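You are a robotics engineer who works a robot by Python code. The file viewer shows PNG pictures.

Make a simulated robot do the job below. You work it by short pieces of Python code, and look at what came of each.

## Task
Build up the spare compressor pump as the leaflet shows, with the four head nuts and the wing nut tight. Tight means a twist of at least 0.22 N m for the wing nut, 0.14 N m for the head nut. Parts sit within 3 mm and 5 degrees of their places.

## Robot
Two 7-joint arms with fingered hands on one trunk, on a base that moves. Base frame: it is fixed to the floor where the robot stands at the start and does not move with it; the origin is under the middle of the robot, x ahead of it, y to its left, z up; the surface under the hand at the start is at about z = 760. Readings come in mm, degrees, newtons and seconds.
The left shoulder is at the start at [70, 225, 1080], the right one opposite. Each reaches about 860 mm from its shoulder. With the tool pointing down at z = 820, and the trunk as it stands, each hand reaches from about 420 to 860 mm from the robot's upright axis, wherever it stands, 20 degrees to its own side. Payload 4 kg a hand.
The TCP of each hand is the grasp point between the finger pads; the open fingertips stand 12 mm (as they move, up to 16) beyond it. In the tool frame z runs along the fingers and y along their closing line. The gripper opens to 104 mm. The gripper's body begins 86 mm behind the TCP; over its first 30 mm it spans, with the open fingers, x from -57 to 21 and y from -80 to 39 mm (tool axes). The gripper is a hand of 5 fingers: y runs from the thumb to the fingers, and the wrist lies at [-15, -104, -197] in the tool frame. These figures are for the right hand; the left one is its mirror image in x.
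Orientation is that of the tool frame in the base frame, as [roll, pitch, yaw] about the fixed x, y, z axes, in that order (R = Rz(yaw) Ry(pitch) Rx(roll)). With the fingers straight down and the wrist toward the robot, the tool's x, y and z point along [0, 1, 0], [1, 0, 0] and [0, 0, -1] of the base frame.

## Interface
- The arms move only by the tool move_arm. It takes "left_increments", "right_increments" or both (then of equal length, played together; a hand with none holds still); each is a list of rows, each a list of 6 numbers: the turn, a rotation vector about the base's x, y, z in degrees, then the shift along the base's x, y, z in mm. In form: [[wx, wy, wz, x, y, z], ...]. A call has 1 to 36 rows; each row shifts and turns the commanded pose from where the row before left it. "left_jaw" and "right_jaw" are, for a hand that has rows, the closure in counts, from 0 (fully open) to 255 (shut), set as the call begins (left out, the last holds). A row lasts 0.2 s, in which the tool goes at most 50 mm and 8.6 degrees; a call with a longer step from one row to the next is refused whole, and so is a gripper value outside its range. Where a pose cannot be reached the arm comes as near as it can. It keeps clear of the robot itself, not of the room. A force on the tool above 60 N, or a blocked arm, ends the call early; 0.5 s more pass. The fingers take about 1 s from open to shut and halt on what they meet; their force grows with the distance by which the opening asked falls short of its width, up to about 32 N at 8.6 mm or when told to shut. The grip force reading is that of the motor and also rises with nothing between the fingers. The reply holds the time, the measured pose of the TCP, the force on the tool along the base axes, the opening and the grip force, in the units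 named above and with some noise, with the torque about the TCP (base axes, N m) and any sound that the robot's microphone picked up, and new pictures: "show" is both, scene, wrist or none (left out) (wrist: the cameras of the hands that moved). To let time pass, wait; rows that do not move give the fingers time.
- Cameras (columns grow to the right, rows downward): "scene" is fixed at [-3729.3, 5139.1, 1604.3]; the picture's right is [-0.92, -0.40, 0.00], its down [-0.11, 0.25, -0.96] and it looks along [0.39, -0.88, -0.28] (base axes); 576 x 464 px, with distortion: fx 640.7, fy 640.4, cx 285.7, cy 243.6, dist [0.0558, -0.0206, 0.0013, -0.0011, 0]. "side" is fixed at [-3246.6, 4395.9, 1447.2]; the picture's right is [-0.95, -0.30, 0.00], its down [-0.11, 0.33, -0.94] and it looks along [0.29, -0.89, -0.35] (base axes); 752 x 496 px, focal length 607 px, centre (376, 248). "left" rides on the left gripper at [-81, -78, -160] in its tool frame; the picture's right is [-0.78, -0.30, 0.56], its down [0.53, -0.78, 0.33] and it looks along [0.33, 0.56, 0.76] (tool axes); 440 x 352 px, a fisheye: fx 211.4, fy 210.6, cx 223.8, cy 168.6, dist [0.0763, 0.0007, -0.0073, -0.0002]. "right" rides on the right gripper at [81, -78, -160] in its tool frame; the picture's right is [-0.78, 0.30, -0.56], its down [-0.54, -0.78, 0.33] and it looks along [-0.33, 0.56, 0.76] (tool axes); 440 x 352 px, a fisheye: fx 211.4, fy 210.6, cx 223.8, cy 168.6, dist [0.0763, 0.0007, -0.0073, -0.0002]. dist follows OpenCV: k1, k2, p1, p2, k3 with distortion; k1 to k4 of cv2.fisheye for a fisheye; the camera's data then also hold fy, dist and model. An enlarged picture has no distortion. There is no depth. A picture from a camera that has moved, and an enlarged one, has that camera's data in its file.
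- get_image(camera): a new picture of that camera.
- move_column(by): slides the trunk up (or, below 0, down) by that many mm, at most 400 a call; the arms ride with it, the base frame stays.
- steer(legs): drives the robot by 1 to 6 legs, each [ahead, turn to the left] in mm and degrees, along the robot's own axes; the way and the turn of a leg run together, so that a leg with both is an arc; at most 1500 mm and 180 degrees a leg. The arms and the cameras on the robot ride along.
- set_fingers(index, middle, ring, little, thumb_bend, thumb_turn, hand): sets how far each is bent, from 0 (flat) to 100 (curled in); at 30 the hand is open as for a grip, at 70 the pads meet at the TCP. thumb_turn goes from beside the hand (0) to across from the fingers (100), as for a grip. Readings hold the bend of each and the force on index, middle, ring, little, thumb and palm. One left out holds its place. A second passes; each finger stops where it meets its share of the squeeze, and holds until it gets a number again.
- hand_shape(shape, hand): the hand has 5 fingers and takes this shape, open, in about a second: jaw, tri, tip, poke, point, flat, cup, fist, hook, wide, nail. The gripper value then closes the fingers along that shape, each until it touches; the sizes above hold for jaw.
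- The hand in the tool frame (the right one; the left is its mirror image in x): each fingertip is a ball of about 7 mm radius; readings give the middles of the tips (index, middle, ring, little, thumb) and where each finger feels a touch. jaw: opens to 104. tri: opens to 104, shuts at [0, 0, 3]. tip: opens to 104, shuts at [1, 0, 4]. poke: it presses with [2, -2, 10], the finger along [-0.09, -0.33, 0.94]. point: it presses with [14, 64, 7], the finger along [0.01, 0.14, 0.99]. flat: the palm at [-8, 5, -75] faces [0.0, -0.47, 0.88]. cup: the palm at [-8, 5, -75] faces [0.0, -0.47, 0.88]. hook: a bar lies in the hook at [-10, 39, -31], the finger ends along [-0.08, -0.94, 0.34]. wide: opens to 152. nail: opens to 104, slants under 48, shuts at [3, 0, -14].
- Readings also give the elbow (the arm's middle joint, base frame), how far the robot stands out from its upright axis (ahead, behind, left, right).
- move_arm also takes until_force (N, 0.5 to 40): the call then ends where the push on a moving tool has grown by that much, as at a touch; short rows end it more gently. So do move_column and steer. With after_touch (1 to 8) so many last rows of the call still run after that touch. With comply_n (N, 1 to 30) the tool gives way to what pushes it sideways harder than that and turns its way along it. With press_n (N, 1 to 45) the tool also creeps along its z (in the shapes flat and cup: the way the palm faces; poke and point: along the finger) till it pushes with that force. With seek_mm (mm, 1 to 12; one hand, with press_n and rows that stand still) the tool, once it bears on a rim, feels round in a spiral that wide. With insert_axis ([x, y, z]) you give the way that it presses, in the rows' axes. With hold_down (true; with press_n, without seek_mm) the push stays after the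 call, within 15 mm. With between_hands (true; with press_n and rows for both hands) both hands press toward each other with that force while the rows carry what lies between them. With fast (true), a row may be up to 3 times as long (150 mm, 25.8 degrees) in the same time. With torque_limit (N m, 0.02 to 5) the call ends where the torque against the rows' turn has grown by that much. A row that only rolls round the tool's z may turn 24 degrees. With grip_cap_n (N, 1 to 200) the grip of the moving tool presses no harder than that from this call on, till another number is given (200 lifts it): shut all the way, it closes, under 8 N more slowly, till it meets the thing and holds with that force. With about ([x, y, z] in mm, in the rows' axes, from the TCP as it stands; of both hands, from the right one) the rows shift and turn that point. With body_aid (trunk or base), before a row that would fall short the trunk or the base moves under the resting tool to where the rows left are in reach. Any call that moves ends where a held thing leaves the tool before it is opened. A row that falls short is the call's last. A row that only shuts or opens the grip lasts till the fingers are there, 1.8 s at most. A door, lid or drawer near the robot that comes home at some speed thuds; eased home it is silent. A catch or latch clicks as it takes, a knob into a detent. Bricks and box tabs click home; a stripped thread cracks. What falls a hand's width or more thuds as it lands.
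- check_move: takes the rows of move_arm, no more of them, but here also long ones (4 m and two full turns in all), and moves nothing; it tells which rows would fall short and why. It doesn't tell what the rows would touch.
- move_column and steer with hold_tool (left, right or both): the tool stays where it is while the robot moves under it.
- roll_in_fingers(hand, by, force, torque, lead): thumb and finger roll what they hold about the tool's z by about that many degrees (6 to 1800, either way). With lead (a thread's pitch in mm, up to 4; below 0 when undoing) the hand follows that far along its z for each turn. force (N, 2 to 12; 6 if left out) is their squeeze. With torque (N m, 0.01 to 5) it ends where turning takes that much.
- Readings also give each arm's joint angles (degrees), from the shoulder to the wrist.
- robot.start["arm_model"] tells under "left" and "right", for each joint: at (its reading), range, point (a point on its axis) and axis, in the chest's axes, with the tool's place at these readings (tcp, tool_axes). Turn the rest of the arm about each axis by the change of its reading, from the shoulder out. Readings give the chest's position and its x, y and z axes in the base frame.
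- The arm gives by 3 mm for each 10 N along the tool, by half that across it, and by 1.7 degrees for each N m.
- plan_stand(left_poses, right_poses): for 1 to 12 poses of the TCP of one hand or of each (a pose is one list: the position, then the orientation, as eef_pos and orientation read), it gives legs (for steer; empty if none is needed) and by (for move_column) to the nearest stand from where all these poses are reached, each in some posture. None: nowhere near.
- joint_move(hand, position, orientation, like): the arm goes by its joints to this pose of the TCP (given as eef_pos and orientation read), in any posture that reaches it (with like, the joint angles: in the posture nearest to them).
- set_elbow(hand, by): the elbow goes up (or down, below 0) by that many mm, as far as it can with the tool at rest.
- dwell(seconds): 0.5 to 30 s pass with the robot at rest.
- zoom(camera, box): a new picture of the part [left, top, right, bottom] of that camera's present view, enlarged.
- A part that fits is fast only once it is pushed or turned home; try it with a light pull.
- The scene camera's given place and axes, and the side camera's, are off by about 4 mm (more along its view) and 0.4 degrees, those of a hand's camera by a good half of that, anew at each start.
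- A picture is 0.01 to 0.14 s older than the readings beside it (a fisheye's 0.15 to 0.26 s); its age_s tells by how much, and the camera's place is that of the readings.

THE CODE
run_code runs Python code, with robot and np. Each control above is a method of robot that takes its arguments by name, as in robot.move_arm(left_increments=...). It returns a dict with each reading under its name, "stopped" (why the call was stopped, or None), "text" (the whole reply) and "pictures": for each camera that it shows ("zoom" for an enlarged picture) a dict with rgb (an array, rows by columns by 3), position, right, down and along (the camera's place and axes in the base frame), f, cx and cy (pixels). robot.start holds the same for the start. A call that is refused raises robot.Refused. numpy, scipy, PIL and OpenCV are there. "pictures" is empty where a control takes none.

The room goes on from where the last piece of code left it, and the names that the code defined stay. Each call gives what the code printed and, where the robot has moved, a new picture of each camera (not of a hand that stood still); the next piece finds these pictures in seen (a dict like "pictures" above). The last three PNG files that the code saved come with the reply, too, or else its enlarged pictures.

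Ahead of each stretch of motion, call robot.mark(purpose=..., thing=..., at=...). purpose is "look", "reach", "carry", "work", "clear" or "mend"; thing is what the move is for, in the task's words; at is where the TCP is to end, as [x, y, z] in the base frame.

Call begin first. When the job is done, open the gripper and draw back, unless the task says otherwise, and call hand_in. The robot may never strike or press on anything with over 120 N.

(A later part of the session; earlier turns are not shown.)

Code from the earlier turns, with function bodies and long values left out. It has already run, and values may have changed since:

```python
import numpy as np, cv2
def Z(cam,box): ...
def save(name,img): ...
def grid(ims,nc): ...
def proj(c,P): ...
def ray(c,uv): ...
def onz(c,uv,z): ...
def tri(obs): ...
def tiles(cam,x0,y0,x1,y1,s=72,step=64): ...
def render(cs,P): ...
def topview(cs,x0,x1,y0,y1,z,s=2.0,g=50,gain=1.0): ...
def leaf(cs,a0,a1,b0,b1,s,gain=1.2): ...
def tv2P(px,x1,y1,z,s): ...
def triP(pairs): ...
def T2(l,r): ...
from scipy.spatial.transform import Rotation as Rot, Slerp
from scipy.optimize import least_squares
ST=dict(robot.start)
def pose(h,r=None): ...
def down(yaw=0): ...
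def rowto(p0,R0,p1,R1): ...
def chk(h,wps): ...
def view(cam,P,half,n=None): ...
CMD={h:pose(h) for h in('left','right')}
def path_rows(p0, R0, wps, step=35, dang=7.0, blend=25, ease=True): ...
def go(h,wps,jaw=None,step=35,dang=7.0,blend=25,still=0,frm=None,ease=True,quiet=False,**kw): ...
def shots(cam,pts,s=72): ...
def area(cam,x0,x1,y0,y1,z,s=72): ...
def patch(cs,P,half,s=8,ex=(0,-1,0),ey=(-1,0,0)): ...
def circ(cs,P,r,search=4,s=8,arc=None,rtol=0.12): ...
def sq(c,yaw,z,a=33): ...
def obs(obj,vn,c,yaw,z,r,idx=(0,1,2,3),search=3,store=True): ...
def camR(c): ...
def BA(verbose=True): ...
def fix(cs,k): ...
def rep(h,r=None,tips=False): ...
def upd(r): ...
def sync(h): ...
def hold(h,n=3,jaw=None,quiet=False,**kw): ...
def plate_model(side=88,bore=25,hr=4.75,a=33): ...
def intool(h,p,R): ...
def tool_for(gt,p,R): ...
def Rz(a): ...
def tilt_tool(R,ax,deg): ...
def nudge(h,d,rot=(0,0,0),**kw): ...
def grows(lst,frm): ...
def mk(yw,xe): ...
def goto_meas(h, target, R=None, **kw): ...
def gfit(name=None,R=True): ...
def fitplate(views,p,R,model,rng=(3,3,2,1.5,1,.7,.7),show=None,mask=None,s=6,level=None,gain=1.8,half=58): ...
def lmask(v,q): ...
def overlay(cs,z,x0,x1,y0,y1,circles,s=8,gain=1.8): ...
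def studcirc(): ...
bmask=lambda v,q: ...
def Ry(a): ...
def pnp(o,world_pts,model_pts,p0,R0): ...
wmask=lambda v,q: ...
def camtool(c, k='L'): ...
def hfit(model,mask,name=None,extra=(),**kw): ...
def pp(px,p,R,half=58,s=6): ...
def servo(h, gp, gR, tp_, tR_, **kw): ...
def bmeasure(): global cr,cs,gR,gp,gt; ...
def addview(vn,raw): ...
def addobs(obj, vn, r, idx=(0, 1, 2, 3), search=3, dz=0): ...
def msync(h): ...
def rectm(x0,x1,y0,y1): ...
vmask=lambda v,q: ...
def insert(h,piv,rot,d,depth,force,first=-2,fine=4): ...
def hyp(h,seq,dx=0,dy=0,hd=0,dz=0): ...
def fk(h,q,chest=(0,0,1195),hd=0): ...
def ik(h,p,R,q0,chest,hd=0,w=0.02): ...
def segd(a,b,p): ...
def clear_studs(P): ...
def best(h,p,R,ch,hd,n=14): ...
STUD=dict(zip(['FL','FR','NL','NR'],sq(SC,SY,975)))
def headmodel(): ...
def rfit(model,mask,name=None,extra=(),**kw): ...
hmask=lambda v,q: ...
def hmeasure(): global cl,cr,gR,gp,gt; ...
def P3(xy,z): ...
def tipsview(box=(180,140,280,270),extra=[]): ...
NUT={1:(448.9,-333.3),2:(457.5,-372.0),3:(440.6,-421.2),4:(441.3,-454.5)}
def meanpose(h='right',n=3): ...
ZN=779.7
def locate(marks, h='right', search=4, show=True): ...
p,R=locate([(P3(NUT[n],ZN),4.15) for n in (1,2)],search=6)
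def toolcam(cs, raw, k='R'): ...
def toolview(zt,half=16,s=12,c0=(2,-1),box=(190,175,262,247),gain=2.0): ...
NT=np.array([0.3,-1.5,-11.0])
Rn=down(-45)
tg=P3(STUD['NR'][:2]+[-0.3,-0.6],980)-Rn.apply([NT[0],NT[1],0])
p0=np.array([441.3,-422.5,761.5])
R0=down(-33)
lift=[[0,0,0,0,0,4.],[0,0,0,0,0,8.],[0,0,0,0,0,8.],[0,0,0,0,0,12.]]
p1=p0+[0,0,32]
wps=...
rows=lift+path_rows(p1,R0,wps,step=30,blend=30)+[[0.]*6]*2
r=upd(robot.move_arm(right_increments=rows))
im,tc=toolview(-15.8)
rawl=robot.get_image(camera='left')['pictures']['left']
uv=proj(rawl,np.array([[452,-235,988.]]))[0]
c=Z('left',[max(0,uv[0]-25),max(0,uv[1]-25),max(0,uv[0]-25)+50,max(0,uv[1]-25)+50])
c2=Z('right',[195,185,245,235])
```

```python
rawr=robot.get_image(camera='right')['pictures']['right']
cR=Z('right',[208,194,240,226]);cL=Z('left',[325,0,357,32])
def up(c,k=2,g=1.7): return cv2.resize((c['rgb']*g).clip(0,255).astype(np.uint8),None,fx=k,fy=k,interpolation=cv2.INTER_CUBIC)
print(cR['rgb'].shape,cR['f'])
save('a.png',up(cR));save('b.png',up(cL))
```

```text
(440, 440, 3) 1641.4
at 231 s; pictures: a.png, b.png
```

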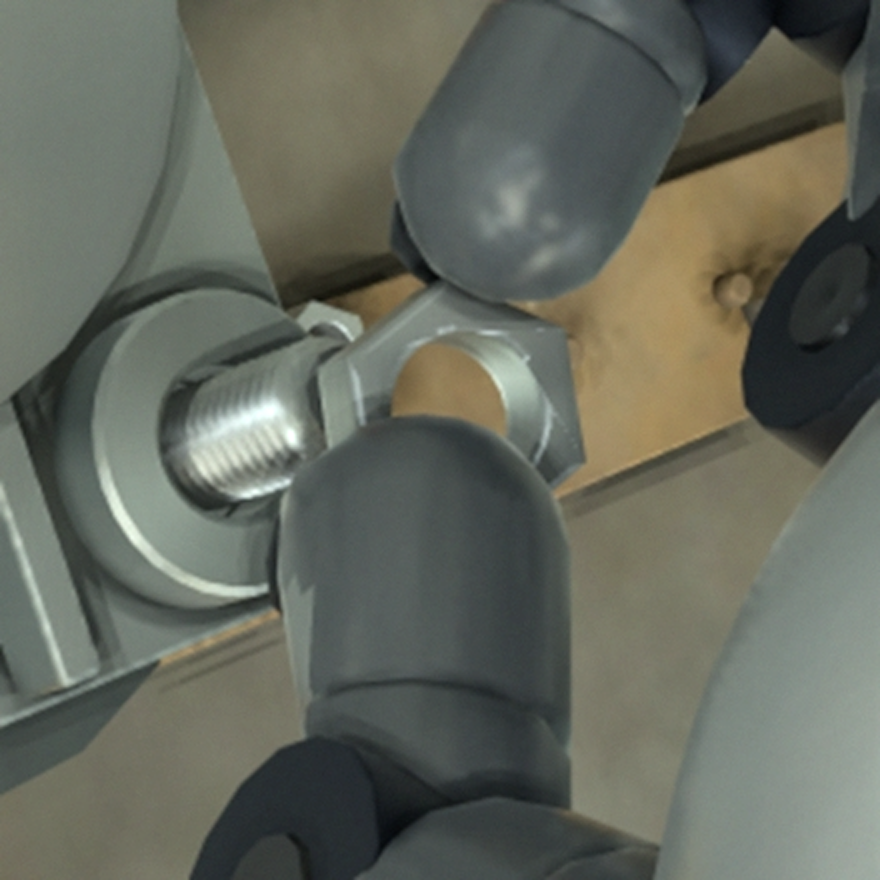

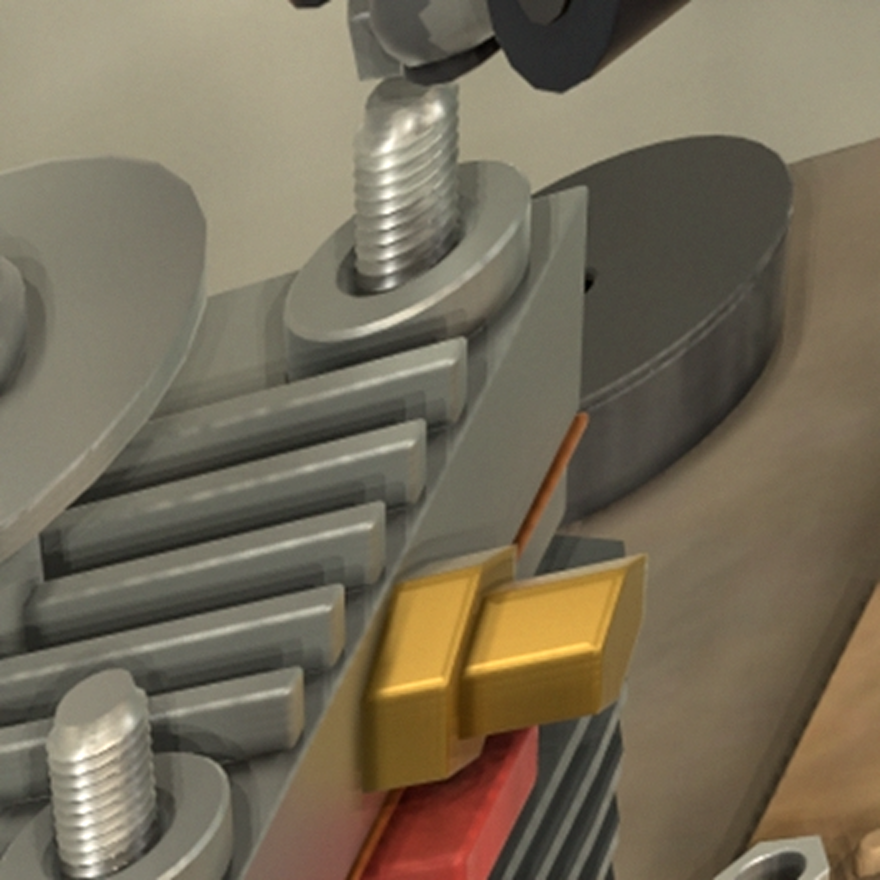

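```python
def hexpts(h=6.5,R=7.5):
    a=np.radians(np.arange(6)*60);v=np.c_[R*np.cos(a),R*np.sin(a)]
    return np.c_[v,np.full(6,-h/2)],np.c_[v,np.full(6,h/2)]   # top (tool -z), bottom
def drawnut(im,c,t,Rn,k=2,col=(0,255,0)):
    top,bot=hexpts();an=np.linspace(0,2*np.pi,40)
    ring=lambda z:np.c_[4.15*np.cos(an),4.15*np.sin(an),np.full(40,z)]
    f=lambda X:(proj(c,t+Rn.apply(X))*k+(k-1)/2).round().astype(np.int32)
    cv2.polylines(im,[f(top)],True,col,1);cv2.polylines(im,[f(bot)],True,(255,0,0),1)
    cv2.polylines(im,[f(ring(-3.25))],True,col,1);cv2.polylines(im,[f(ring(3.25))],True,(255,0,0),1)
    return im
tcR=toolcam([cR],rawr)[0]
top,bot=hexpts()
# F = vertex 0 (+x), A = vertex 1, B = 2, C = 3
obs=[(top[0],(350,350)),(top[1],(447,281)),(top[2],(566,328)),(top[3],(585,463)),(bot[0],(320,370))]
def f(x):
    Rn=Rot.from_rotvec(x[3:],degrees=True)
    e=[(proj(tcR,(x[:3]+Rn.apply(X))[None])[0]*2+.5-np.array(uv)) for X,uv in obs]
    return np.r_[np.concatenate(e),(x[1]+2.2)*3]
for x0 in ([1,-2,-11,0,0,0],[1,-2,-11,-30,-20,0],[1,-2,-11,0,-40,-20]):
    s=least_squares(f,x0);Rn=Rot.from_rotvec(s.x[3:],degrees=True)
    print(s.x.round(1),np.abs(s.fun).max().round(1),'axis',Rn.apply([0,0,1]).round(2))
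save('a.png',drawnut(up(cR),tcR,s.x[:3],Rn))
```

```text
[ -1.7  -1.1  -7.5  -9.6 -14.8  -0.9] 5.4 axis [-0.25  0.17  0.95]
[ -1.7  -1.1  -7.5  -9.6 -14.8  -0.9] 5.4 axis [-0.25  0.17  0.95]
[ -1.7  -1.1  -7.5  -9.6 -14.8  -0.9] 5.4 axis [-0.25  0.17  0.95]
at 231 s; pictures: a.png
```

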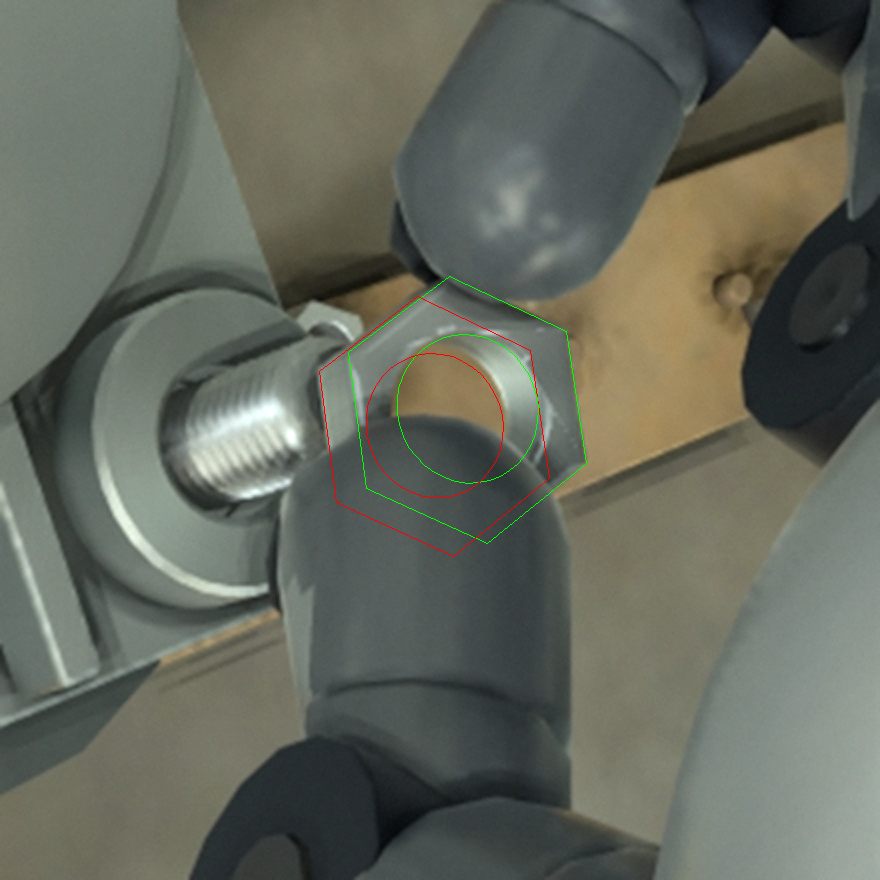

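```python
an=np.linspace(0,2*np.pi,200)
ring=lambda z,r=4.15:np.c_[r*np.cos(an),r*np.sin(an),np.full(len(an),z)]
eT=[(392,410),(399,378),(420,348)];eB=[(452,343),(487,370),(503,400),(507,428)];eT2=[(470,331),(512,347),(540,390),(543,425)]
def f(x):
    Rn=Rot.from_rotvec(x[3:],degrees=True);pr=lambda X:proj(tcR,x[:3]+Rn.apply(X))*2+.5
    e=[(pr(X[None])[0]-np.array(uv)) for X,uv in obs]
    T=pr(ring(-3.25));B=pr(ring(3.25))
    d=[np.linalg.norm(T-np.array(u),axis=1).min() for u in eT+eT2]+[np.linalg.norm(B-np.array(u),axis=1).min() for u in eB]
    return np.r_[np.concatenate(e),d,(x[1]+2.2)*10]
s=least_squares(f,s.x,diff_step=1e-2);Rn=Rot.from_rotvec(s.x[3:],degrees=True)
print(s.x.round(1),s.fun.round(0),'axis',Rn.apply([0,0,1]).round(2))
save('a.png',drawnut(up(cR),tcR,s.x[:3],Rn))
def simcam(raw,k,p,R):
    p0,R0=camtool(raw,k);D=R*R0.inv();d=dict(raw);d['position']=p+D.apply(raw['position']-p0)
    for a in ('right','down','along'): d[a]=D.apply(raw[a])
    return d
for p,ps in [((438,110,1012),-50),((438,110,1012),-60),((438,100,990),-60),((438,100,960),-60)]:
    d=simcam(rawl,'L',np.array(p,float),down(ps))
    print(p,ps,d['position'].round(),proj(d,np.array([[453,-234,990.],[519,-234,990],[485.6,-201,1045],[518,-168,990]])).round().tolist(),chk('left',[(np.array(p,float),down(ps))])['text'].split('\n')[0][:60])
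```

```text
[ -0.5  -2.   -9.8 -12.9 -15.2  -2. ] [-4.  3.  2. -8.  3. -0.  3. -0. -1. -4.  3.  1.  2.  2.  3.  3.  5.  5.
  0.  1.  1.  2.] axis [-0.26  0.22  0.94]
(438, 110, 1012) -50 [ 326.  118. 1172.] [[281.0, 3.0], [248.0, 13.0], [245.0, -8.0], [241.0, 35.0]] every row is in reach
(438, 110, 1012) -60 [ 329.  137. 1172.] [[251.0, 14.0], [221.0, 28.0], [216.0, 8.0], [216.0, 49.0]] every row is in reach
(438, 100, 990) -60 [ 329.  127. 1150.] [[244.0, 8.0], [213.0, 23.0], [206.0, 0.0], [208.0, 44.0]] every row is in reach
(438, 100, 960) -60 [ 329.  127. 1120.] [[235.0, -6.0], [204.0, 11.0], [194.0, -14.0], [196.0, 31.0]] every row is in reach
at 231 s; pictures: scene, side, a.png
```

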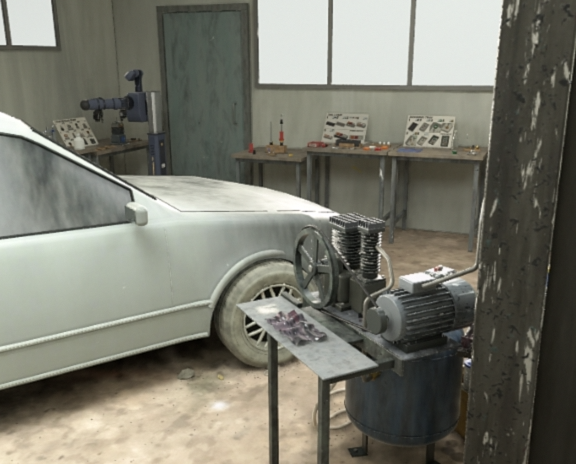

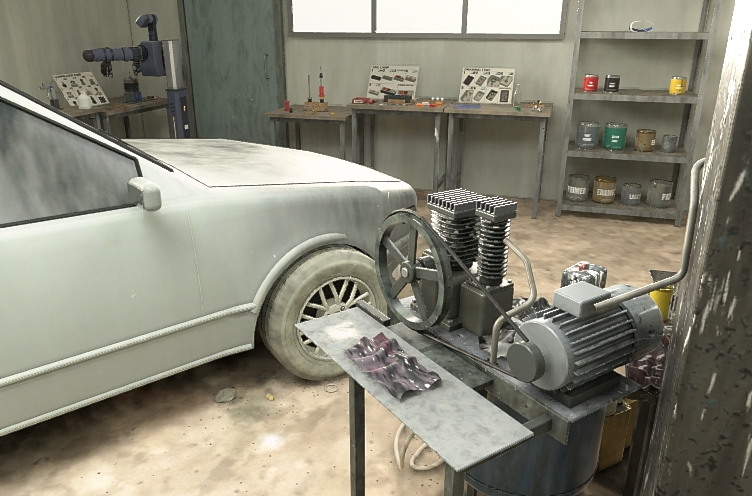

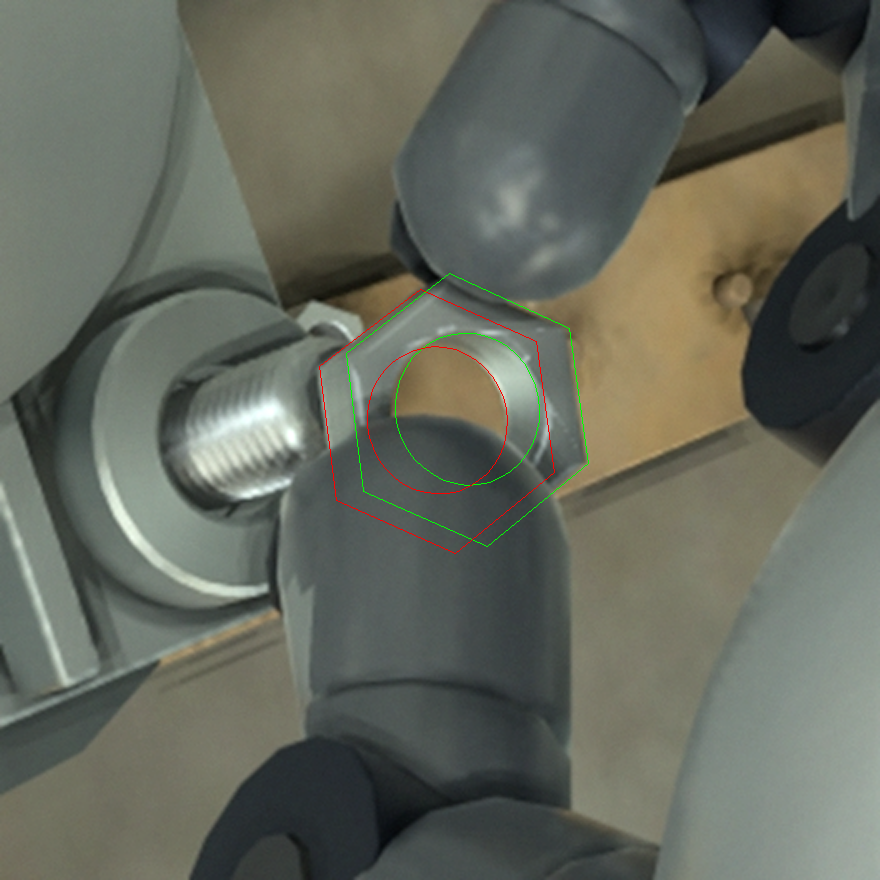

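```python
NC=s.x[:3].copy();NRot=Rot.from_rotvec(s.x[3:],degrees=True);nax=NRot.apply([0,0,1])
def level(R,n):
    a=R.apply(n);v=np.cross(a,[0,0,-1.]);return Rot.from_rotvec(v/np.linalg.norm(v)*np.arcsin(np.linalg.norm(v)))*R
Rr=level(down(-45),nax)
pr_=P3(STUD['NR'][:2]+[-0.3,-0.6],977.7+3.25+4.5)-Rr.apply(NC)
print(pr_,Rr.as_euler('xyz',degrees=True))
Rl0=down(-55);d=simcam(rawl,'L',np.array([438,118,1012.]),Rl0)
Rl=Rot.from_rotvec(d['right']*np.radians(13))*Rl0;pl=np.array([438,100,1020.])
d=simcam(rawl,'L',pl,Rl);print(d['position'].round(),proj(d,np.array([[453,-234,990.],[519,-234,990],[485.6,-201,1045],[518,-168,990]])).round().tolist())
print([ (pl+Rl.apply(t)).round().tolist() for t in ST['left_fingertips']])
def rows_n(p0,R0,p1,R1,n):
    sl=Slerp([0,1],Rot.concatenate([R0,R1]));u=(1-np.cos(np.linspace(0,np.pi,n+1)))/2;u=(u+np.linspace(0,1,n+1))/2
    return [[float(x) for x in rowto(p0+(p1-p0)*u[i],sl(u[i]),p0+(p1-p0)*u[i+1],sl(u[i+1]))] for i in range(n)]
rl=rows_n(*CMD['left'],pl,Rl,6)+[[0.]*6]*2;rr=rows_n(*CMD['right'],pr_,Rr,6)+[[0.]*6]*2
print(robot.check_move(left_increments=rl,right_increments=rr)['text'].split('\n')[0])
```

```text
[ 454.75611511 -232.62632331  975.95112398] [-166.55832107  -14.84983478   43.24034575]
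[ 325.  160. 1168.] [[262.0, 50.0], [234.0, 62.0], [230.0, 42.0], [229.0, 80.0]]
[[461.0, 44.0, 1029.0], [477.0, 51.0, 1028.0], [493.0, 59.0, 1031.0], [502.0, 73.0, 1049.0], [409.0, 153.0, 1009.0]]
every row is in reach
at 231 s; pictures: scene, side
```

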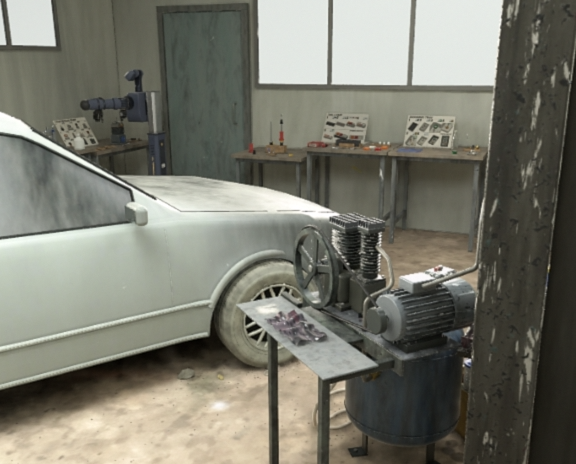

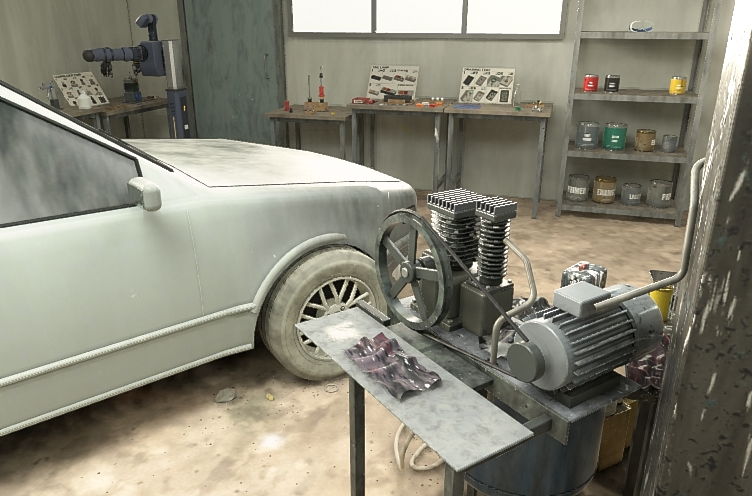

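```python
pl=np.array([438,75,1005.])
rl=rows_n(*CMD['left'],pl,Rl,6)+[[0.]*6]*2
print(robot.check_move(left_increments=rl,right_increments=rr)['text'].split('\n')[0])
r=upd(robot.move_arm(left_increments=rl,right_increments=rr));rep('right',r,tips=True);rep('left',r)
CMD['left']=(pl,Rl);CMD['right']=(pr_,Rr)
def zat(cam,P,w=24):
    raw=robot.get_image(camera=cam)['pictures'][cam];uv=proj(raw,np.array(P,float)[None])[0]
    a=int(np.clip(uv[0]-w/2,0,440-w));b=int(np.clip(uv[1]-w/2,0,352-w))
    return Z(cam,[a,b,a+w,b+w]),raw
cL,rawl=zat('left',P3(STUD['NR'],980),24);cR,rawr=zat('right',P3(STUD['NR'],980),36)
save('a.png',up(cR));save('b.png',up(cL))
```

```text
every row is in reach
t 233.5 right pos [453.3, -233.2, 975.3] ori [-166.5, -14.8, 43.1] F [0.4, 0.0, -0.2] T [0.0, -0.02, 0.0] w 8.1 gf 5.0 ff [4.8, 0.0, 0.1, 0.0, 5.0, 0.0] stopped None
  tips [[2.4, 10.3, -14.2], [-8.7, -2.7, -56.9], [-25.4, -5.2, -63.4], [-37.5, -6.3, -69.5], [1.1, -12.7, -14.5]] bend [74.0, 99.0, 100.0, 100.0, 50.0, 100.0] q [94.7, 65.0, -99.4, 131.8, 60.4, -82.3, 119.8] elb [225.2, -514.3, 1211.0]
   right_mean force : [0.21, 0.08, -0.06]
   right_touch : [[-0.2, 5.2, -7.7], None, None, None, [-1.1, -8.2, -7.7]]
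   right joints allow a turn about the tool's z of : [70.0, -70.0]
t 233.5 left pos [438.3, 74.1, 1004.8] ori [169.6, 3.2, 27.7] F [-0.6, 0.0, 0.6] T [0.01, 0.02, -0.01] w 108.6 gf 0.0 ff [0.0, 0.1, 0.0, 0.0, 0.1, 0.0] stopped None
   left_mean force : [-0.14, 0.02, -0.01]
   left joints allow a turn about the tool's z of : [190.0, -140.0]
at 234 s; pictures: scene, right, left, side, a.png, b.png
```

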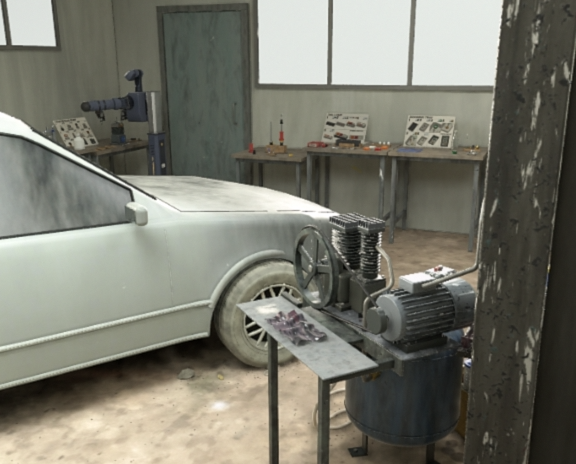

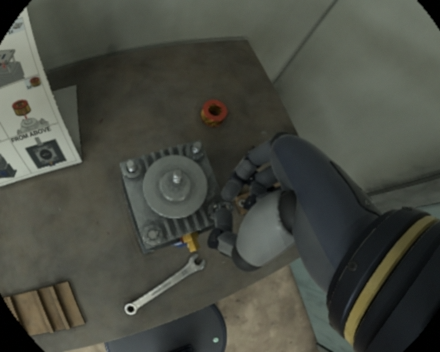

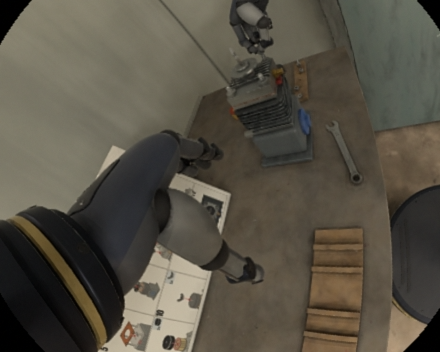

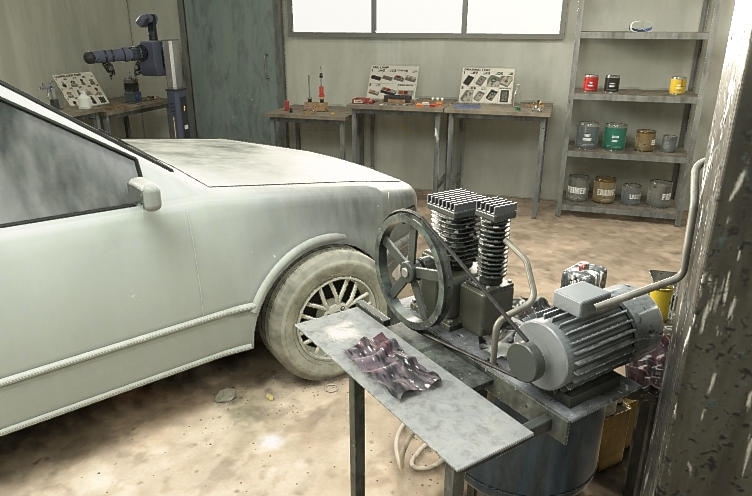

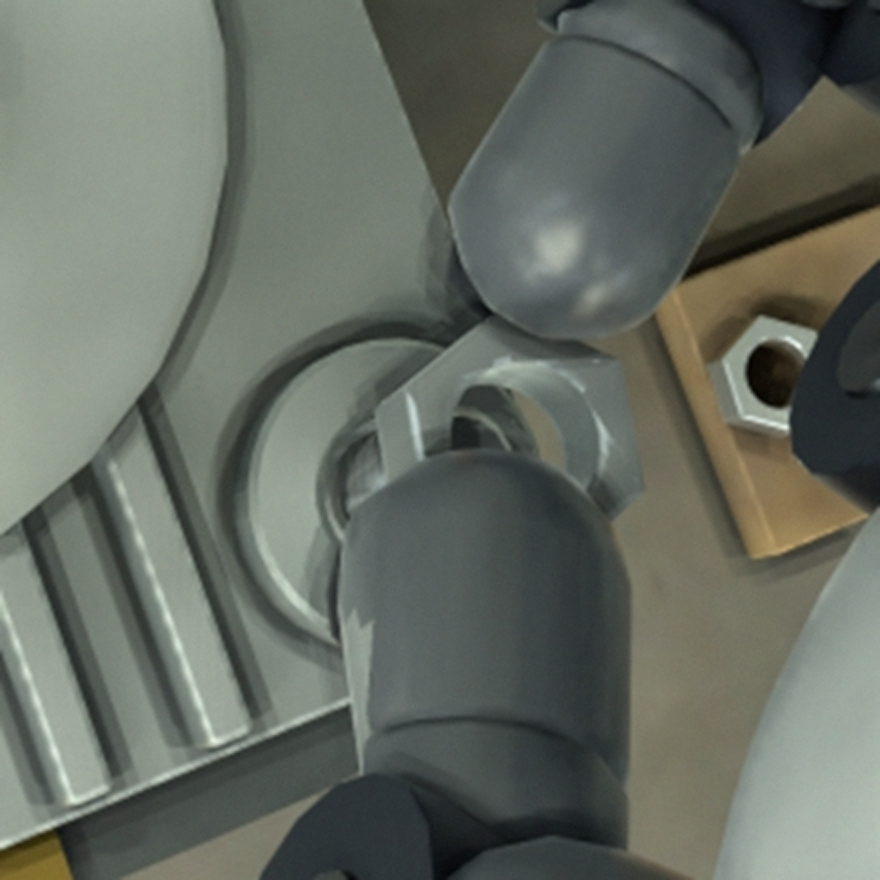

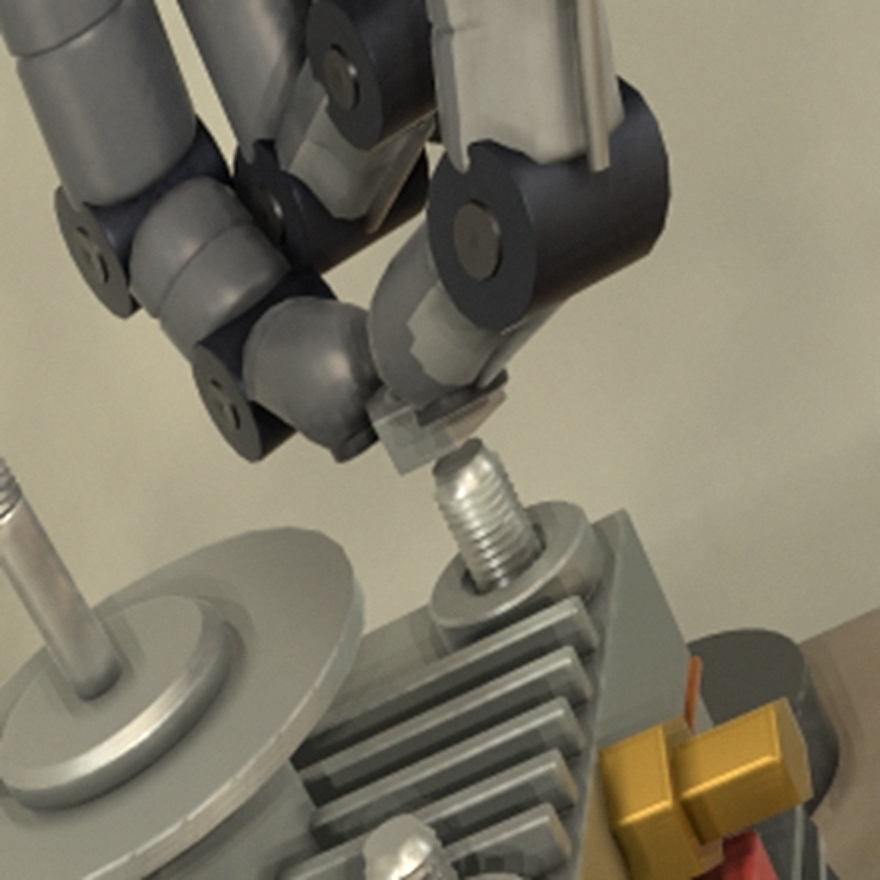

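```python
def sideview(cs,P,half=16,s=14,gain=1.8,ticks=True):
    P=np.array(P,float);d=P-cs[0]['position'];d[2]=0;d/=np.linalg.norm(d);ex=np.cross(d,[0,0,1.])
    im,t=patch(cs,P,half,s,ex=ex,ey=(0,0,-1));im=(im*gain).clip(0,255).astype(np.uint8).copy()
    if ticks:
        for a in range(-half+half%5,half+1,5):
            for b in range(-half+half%5,half+1,5):
                cv2.drawMarker(im,((half+a)*s,(half+b)*s),(255,0,0) if a==0 else (0,255,255),cv2.MARKER_CROSS,5,1)
    return im,ex
def topv(cs,P,half=16,s=14,gain=1.8,rs=()):
    im,t=patch(cs,P,half,s);im=(im*gain).clip(0,255).astype(np.uint8).copy()
    for a in range(-half+half%5,half+1,5):
        for b in range(-half+half%5,half+1,5):
            cv2.drawMarker(im,((half+a)*s,(half+b)*s),(255,0,0) if a==0 and b==0 else (0,255,255),cv2.MARKER_CROSS,5,1)
    for r_ in rs: cv2.circle(im,(half*s,half*s),int(r_*s),(0,255,0),1)
    return im
fL=fix([cL],'L');fR=fix([cR],'R')
S=STUD['NR']
a,ex=sideview(fL,P3(S,978));print(ex,fL[0]['position'],fR[0]['position'])
save('a.png',np.hstack([a,topv(fR,P3(S,965.5),rs=(9.2,4.75)),topv(fR,P3(S,988),rs=(4.15,))]))
allR=fix(area('right',440,530,-245,-155,[965,985]),'R')
ims=[]
for k in ('FL','FR','NL'):
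    Q,rr_,v=circ(allR,P3(STUD[k],965.5),9.0,search=3);ims.append(v);print(k,(Q-P3(STUD[k],965.5)).round(2),round(rr_,2))
Q,rr_,v=circ(allR,P3(STUD['NR'],965.5),9.0,search=3,arc=(110,280));ims.append(v);print('NR',(Q-P3(STUD['NR'],965.5)).round(2),round(rr_,2))
save('b.png',grid(ims,4))
```

```text
[-0.94585207 -0.32459801  0.        ] [ 326.93211622  133.10274105 1153.60283568] [ 451.68214715 -184.35687585 1164.88431277]
FL [-2.21 -1.41  0.  ] 9.2
FR [-2.   -1.06  0.  ] 9.44
NL [-1.44 -1.8   0.  ] 9.38
NR [-1.03 -0.83  0.  ] 9.02
at 234 s; pictures: a.png, b.png
```

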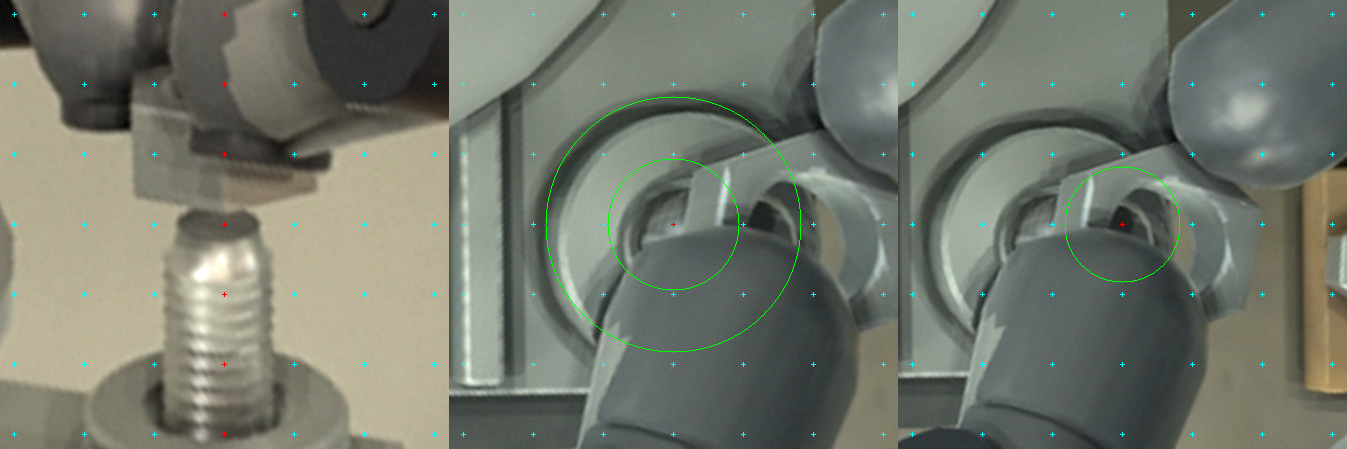

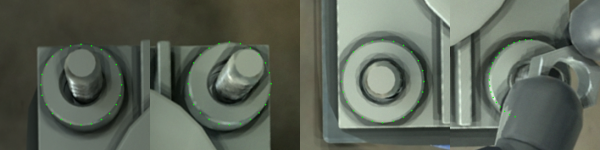

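```python
rows=[[0,0,0,0.2,1.4,-1.5],[0,0,0,0,0,-1.0]]+[[0,0,0,0,0,-1.3]]*6
r=upd(robot.move_arm(right_increments=rows,until_force=1.5));rep('right',r,tips=True)
def both(S,z=976,zt=981):
    global cL,cR,rawl,rawr,fL,fR
    cL,rawl=zat('left',P3(S,z+2),24);cR,rawr=zat('right',P3(S,z+2),36);fL=fix([cL],'L');fR=fix([cR],'R')
    a,ex=sideview(fL,P3(S,z));print('ex',ex.round(2))
    return np.hstack([a,topv(fR,P3(S,964),rs=(9.2,)),topv(fR,P3(S,zt),rs=(4.15,))])
save('a.png',both(S))
```

```text
t 235.5 right pos [454.7, -232.4, 967.1] ori [-166.5, -14.8, 43.1] F [0.5, -2.2, 0.8] T [0.01, 0.02, 0.01] w 7.3 gf 4.9 ff [5.7, 0.0, 0.1, 0.0, 3.8, 0.0] stopped stopped in row 7 (right hand): the force on the tool changed by as much as was asked; the commanded pose now lies on the row's line, as far along as the tool got
  tips [[3.6, 9.8, -13.7], [-8.7, -2.7, -56.9], [-25.4, -5.2, -63.4], [-37.5, -6.3, -69.5], [3.4, -14.3, -15.3]] bend [74.0, 99.0, 100.0, 100.0, 50.0, 100.0] q [93.6, 64.6, -99.8, 131.7, 59.0, -81.8, 120.5] elb [228.5, -515.6, 1206.7]
   right_touch : [[-1.2, 5.5, -8.3], None, None, None, [1.2, -8.6, -7.5]]
   right joints allow a turn about the tool's z of : [70.0, -70.0]
   stopped in row 7 (right hand) : the force on the tool changed by as much as was asked; the commanded pose now lies on the row's line, as far along as the tool got
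ex [-0.95 -0.32  0.  ]
at 235 s; pictures: scene, right, side, a.png
```

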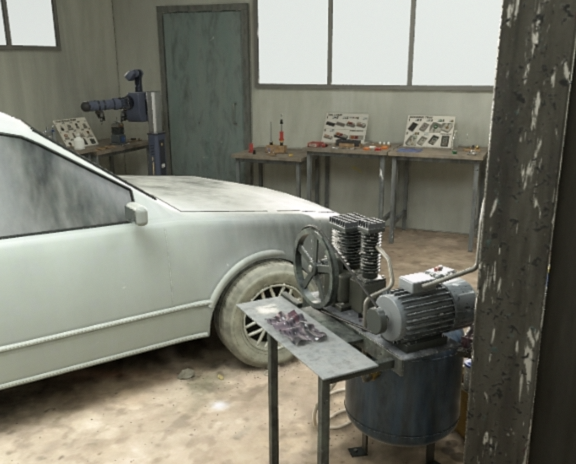

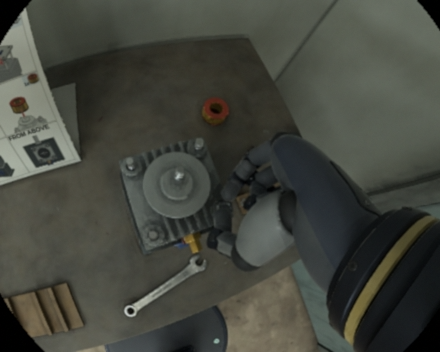

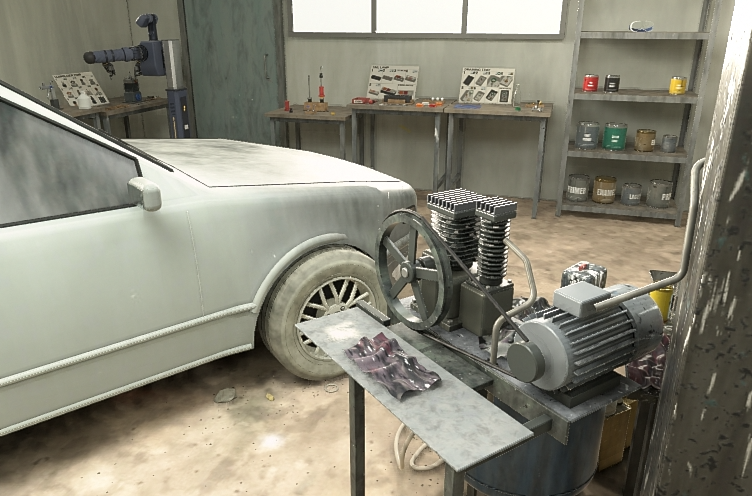

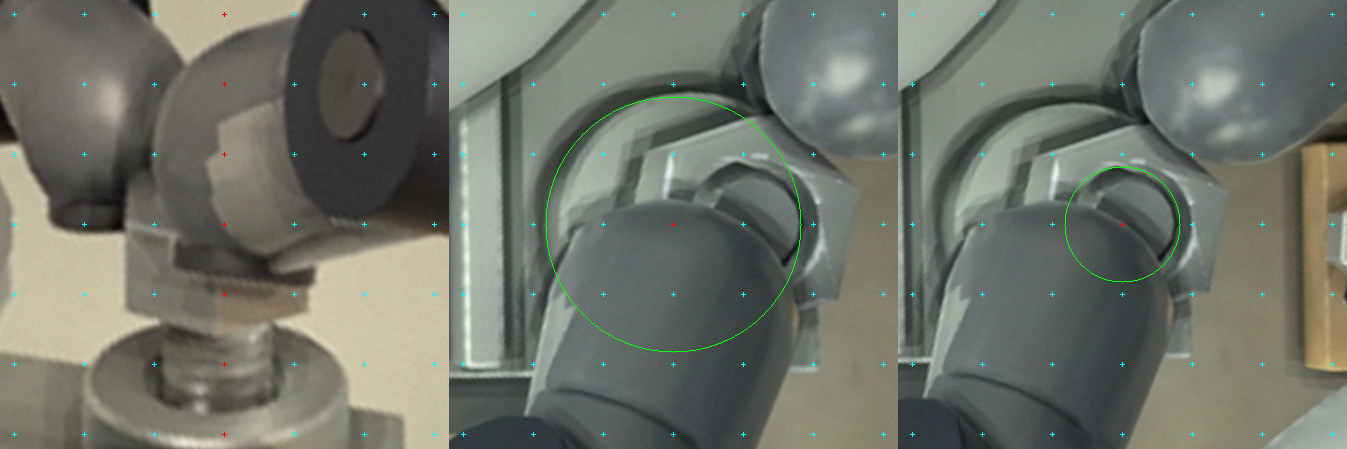

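```python
p,R=pose('right');pc,Rc=camtool(rawr,'R');print(p,pc)
p=(p+pc)/2;R=Rr
nutc=p+R.apply(NC);print('nut',nutc)
PIN=np.array([2.5,-0.7,0])
Rn=down(-45);tg=P3(nutc+[0,-0.2,0],965.5)-Rn.apply(PIN);print(tg)
robot.mark(purpose='work',thing='first head nut',at=[float(tg[0]),float(tg[1]),958.])
rows=[[0.]*6]*2+rows_n(p,R,tg,Rn,5)+[[0.]*6]*2
r=upd(robot.move_arm(right_increments=rows,right_jaw=214));rep('right',r,tips=True);CMD['right']=(tg,Rn)
save('a.png',both(S))
im,tc=toolview(-13);save('b.png',im)
```

```text
[ 454.7 -232.4  967.1] [ 455.13294252 -233.27143435  966.13018755]
nut [ 452.89369769 -235.15531323  976.11396979]
[ 451.62090549 -237.61805493  965.5       ]
t 238.1 right pos [449.6, -237.2, 966.8] ori [179.9, -0.1, 45.1] F [-0.1, 0.1, -0.2] T [0.01, -0.04, 0.0] w 17.1 gf 0.0 ff [0.1, 0.1, 0.0, 0.1, 0.1, 0.0] stopped None
  tips [[2.1, 15.5, -14.4], [-9.2, -4.2, -47.0], [-25.1, -6.5, -55.4], [-36.5, -8.4, -62.0], [2.8, -16.1, -15.5]] bend [72.0, 93.0, 95.0, 96.0, 50.0, 100.0] q [95.1, 51.1, -103.4, 130.7, 55.6, -102.0, 123.6] elb [290.0, -471.4, 1211.7]
   right_mean force : [-0.18, 0.02, -0.08]
   right joints allow a turn about the tool's z of : [50.0, -280.0]
ex [-0.95 -0.32  0.  ]
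at 238 s; pictures: scene, right, side, a.png, b.png
```

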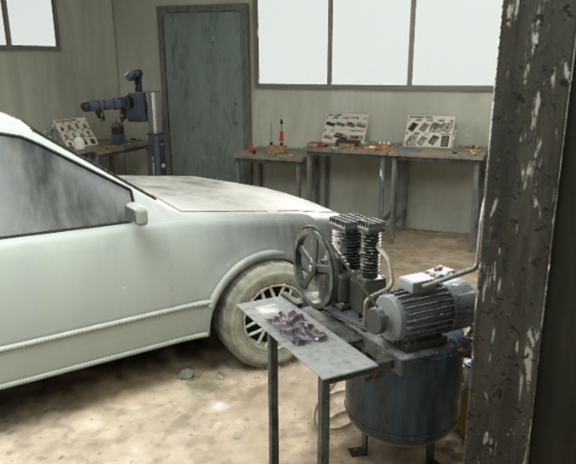

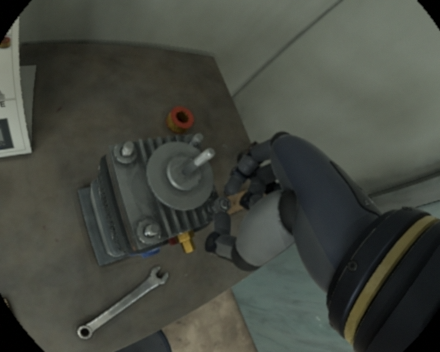

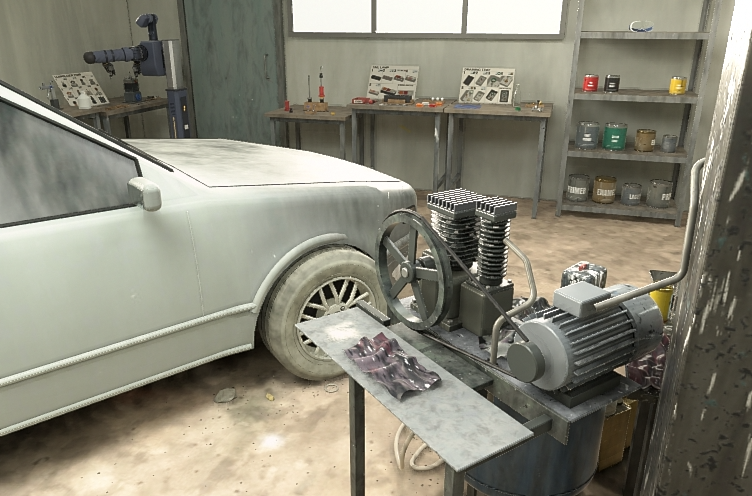

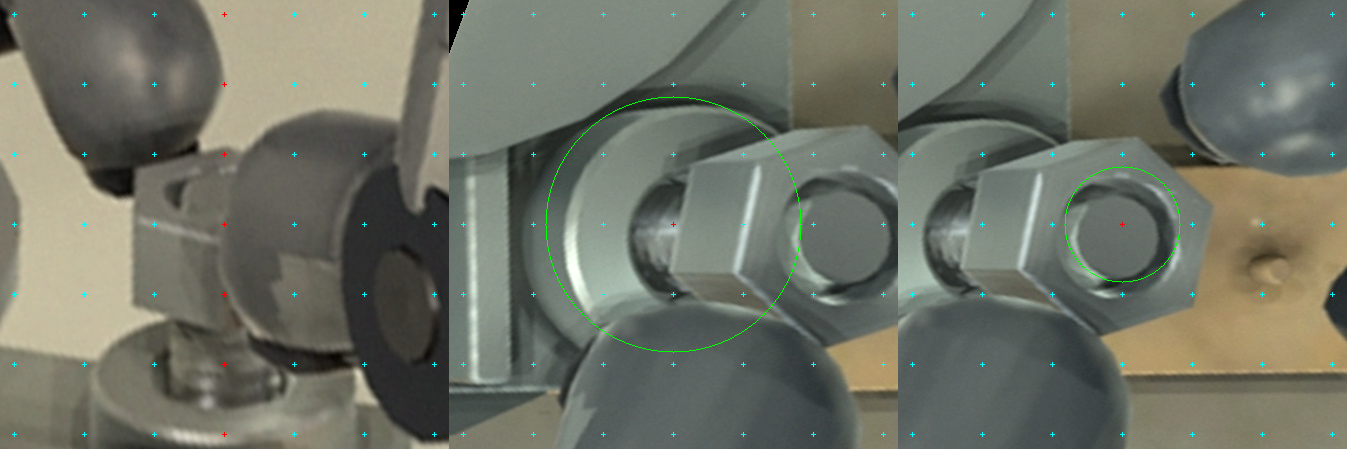

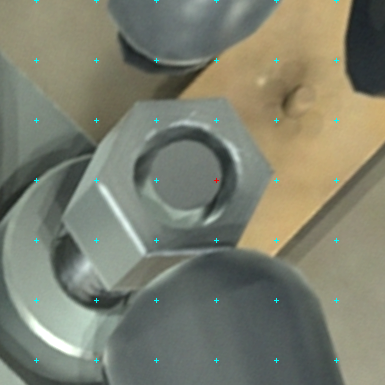

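```python
r=upd(robot.roll_in_fingers(hand='right',by=360,lead=1.25,torque=0.08));print(r['text'][:400]);rep('right',r,tips=True)
save('a.png',both(S))
```

```text
time: 260.5
left_eef_pos: [438.4, 74.1, 1004.8]
left_orientation: [169.6, 3.2, 27.7]
left_contact_force: [0.5, 0.3, -0.4]
left_mean force: [0.12, 0.02, -0.1]
left_torque: [-0.03, 0.04, 0.0]
left_grip_width: 108.6
left_grip_force: 0.1
left_shape: wide
left_bend: [28.0, 29.0, 28.0, 29.0, 38.0, 97.0]
left_finger forces: [0.1, 0.1, 0.1, 0.1, 0.1, 0.1]
left_fingertips: [[-6.2, 60.7, 1.9], [11.1, 62.1, 
t 260.5 right pos [450.8, -236.6, 964.7] ori [179.9, -0.1, 45.0] F [0.2, -0.7, -0.4] T [-0.02, 0.02, 0.03] w 16.1 gf 0.0 ff [0.0, 0.0, 0.0, 0.0, 0.1, 0.0] stopped None
  tips [[8.0, 14.6, -14.2], [-8.3, -2.8, -48.1], [-24.8, -6.4, -56.1], [-36.0, -6.9, -63.6], [-3.2, -13.8, -15.3]] bend [73.0, 94.0, 96.0, 98.0, 50.0, 100.0] q [94.9, 51.1, -103.4, 130.6, 55.4, -101.9, 123.8] elb [288.7, -472.2, 1215.8]
   right_mean force : [1.18, -0.69, 0.69]
   fingers rolled : 360.0
   strokes : 10
ex [-0.95 -0.32  0.  ]
at 261 s; pictures: scene, side, a.png
```

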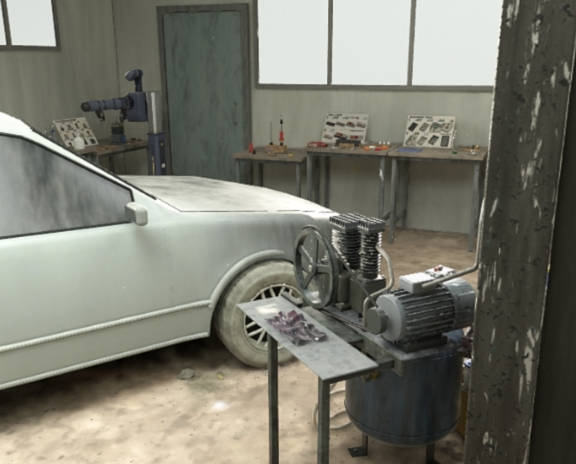

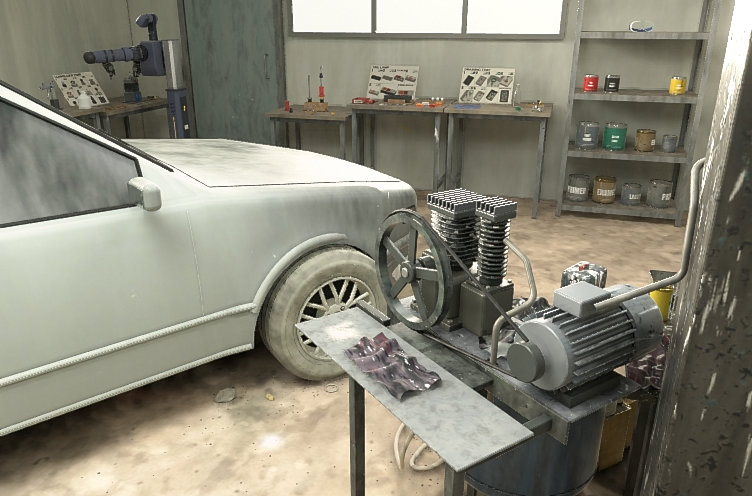

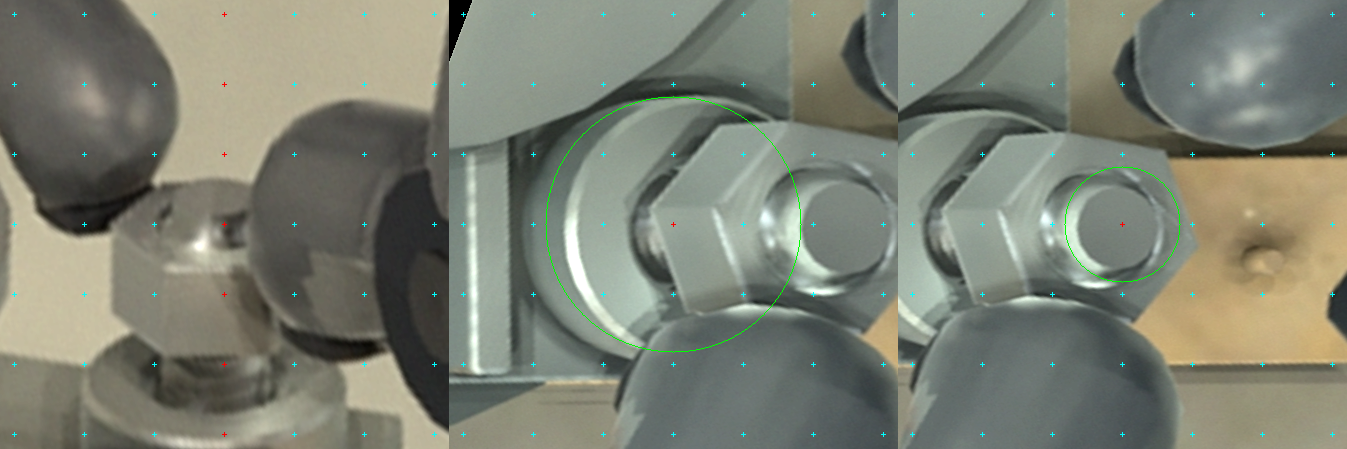

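```python
r=upd(robot.roll_in_fingers(hand='right',by=720,lead=1.6,torque=0.08));rep('right',r,tips=True)
save('a.png',both(S,zt=976))
```

```text
t 300.5 right pos [450.4, -235.4, 961.9] ori [179.9, -0.1, 45.0] F [-0.3, 0.2, -0.1] T [-0.01, 0.04, 0.02] w 18.2 gf 0.1 ff [0.0, 0.0, 0.1, 0.0, 0.0, 0.1] stopped None
  tips [[7.0, 16.6, -13.9], [-7.7, -2.8, -49.3], [-25.1, -7.2, -57.8], [-37.6, -7.1, -64.6], [-0.7, -14.9, -15.9]] bend [72.0, 94.0, 97.0, 98.0, 50.0, 100.0] q [94.5, 51.0, -103.6, 130.5, 55.0, -101.7, 123.9] elb [289.5, -469.3, 1214.0]
   right_mean force : [0.41, -1.13, 0.49]
   fingers rolled : 721.0
   strokes : 19
ex [-0.95 -0.32  0.  ]
at 300 s; pictures: scene, right, side, a.png
```

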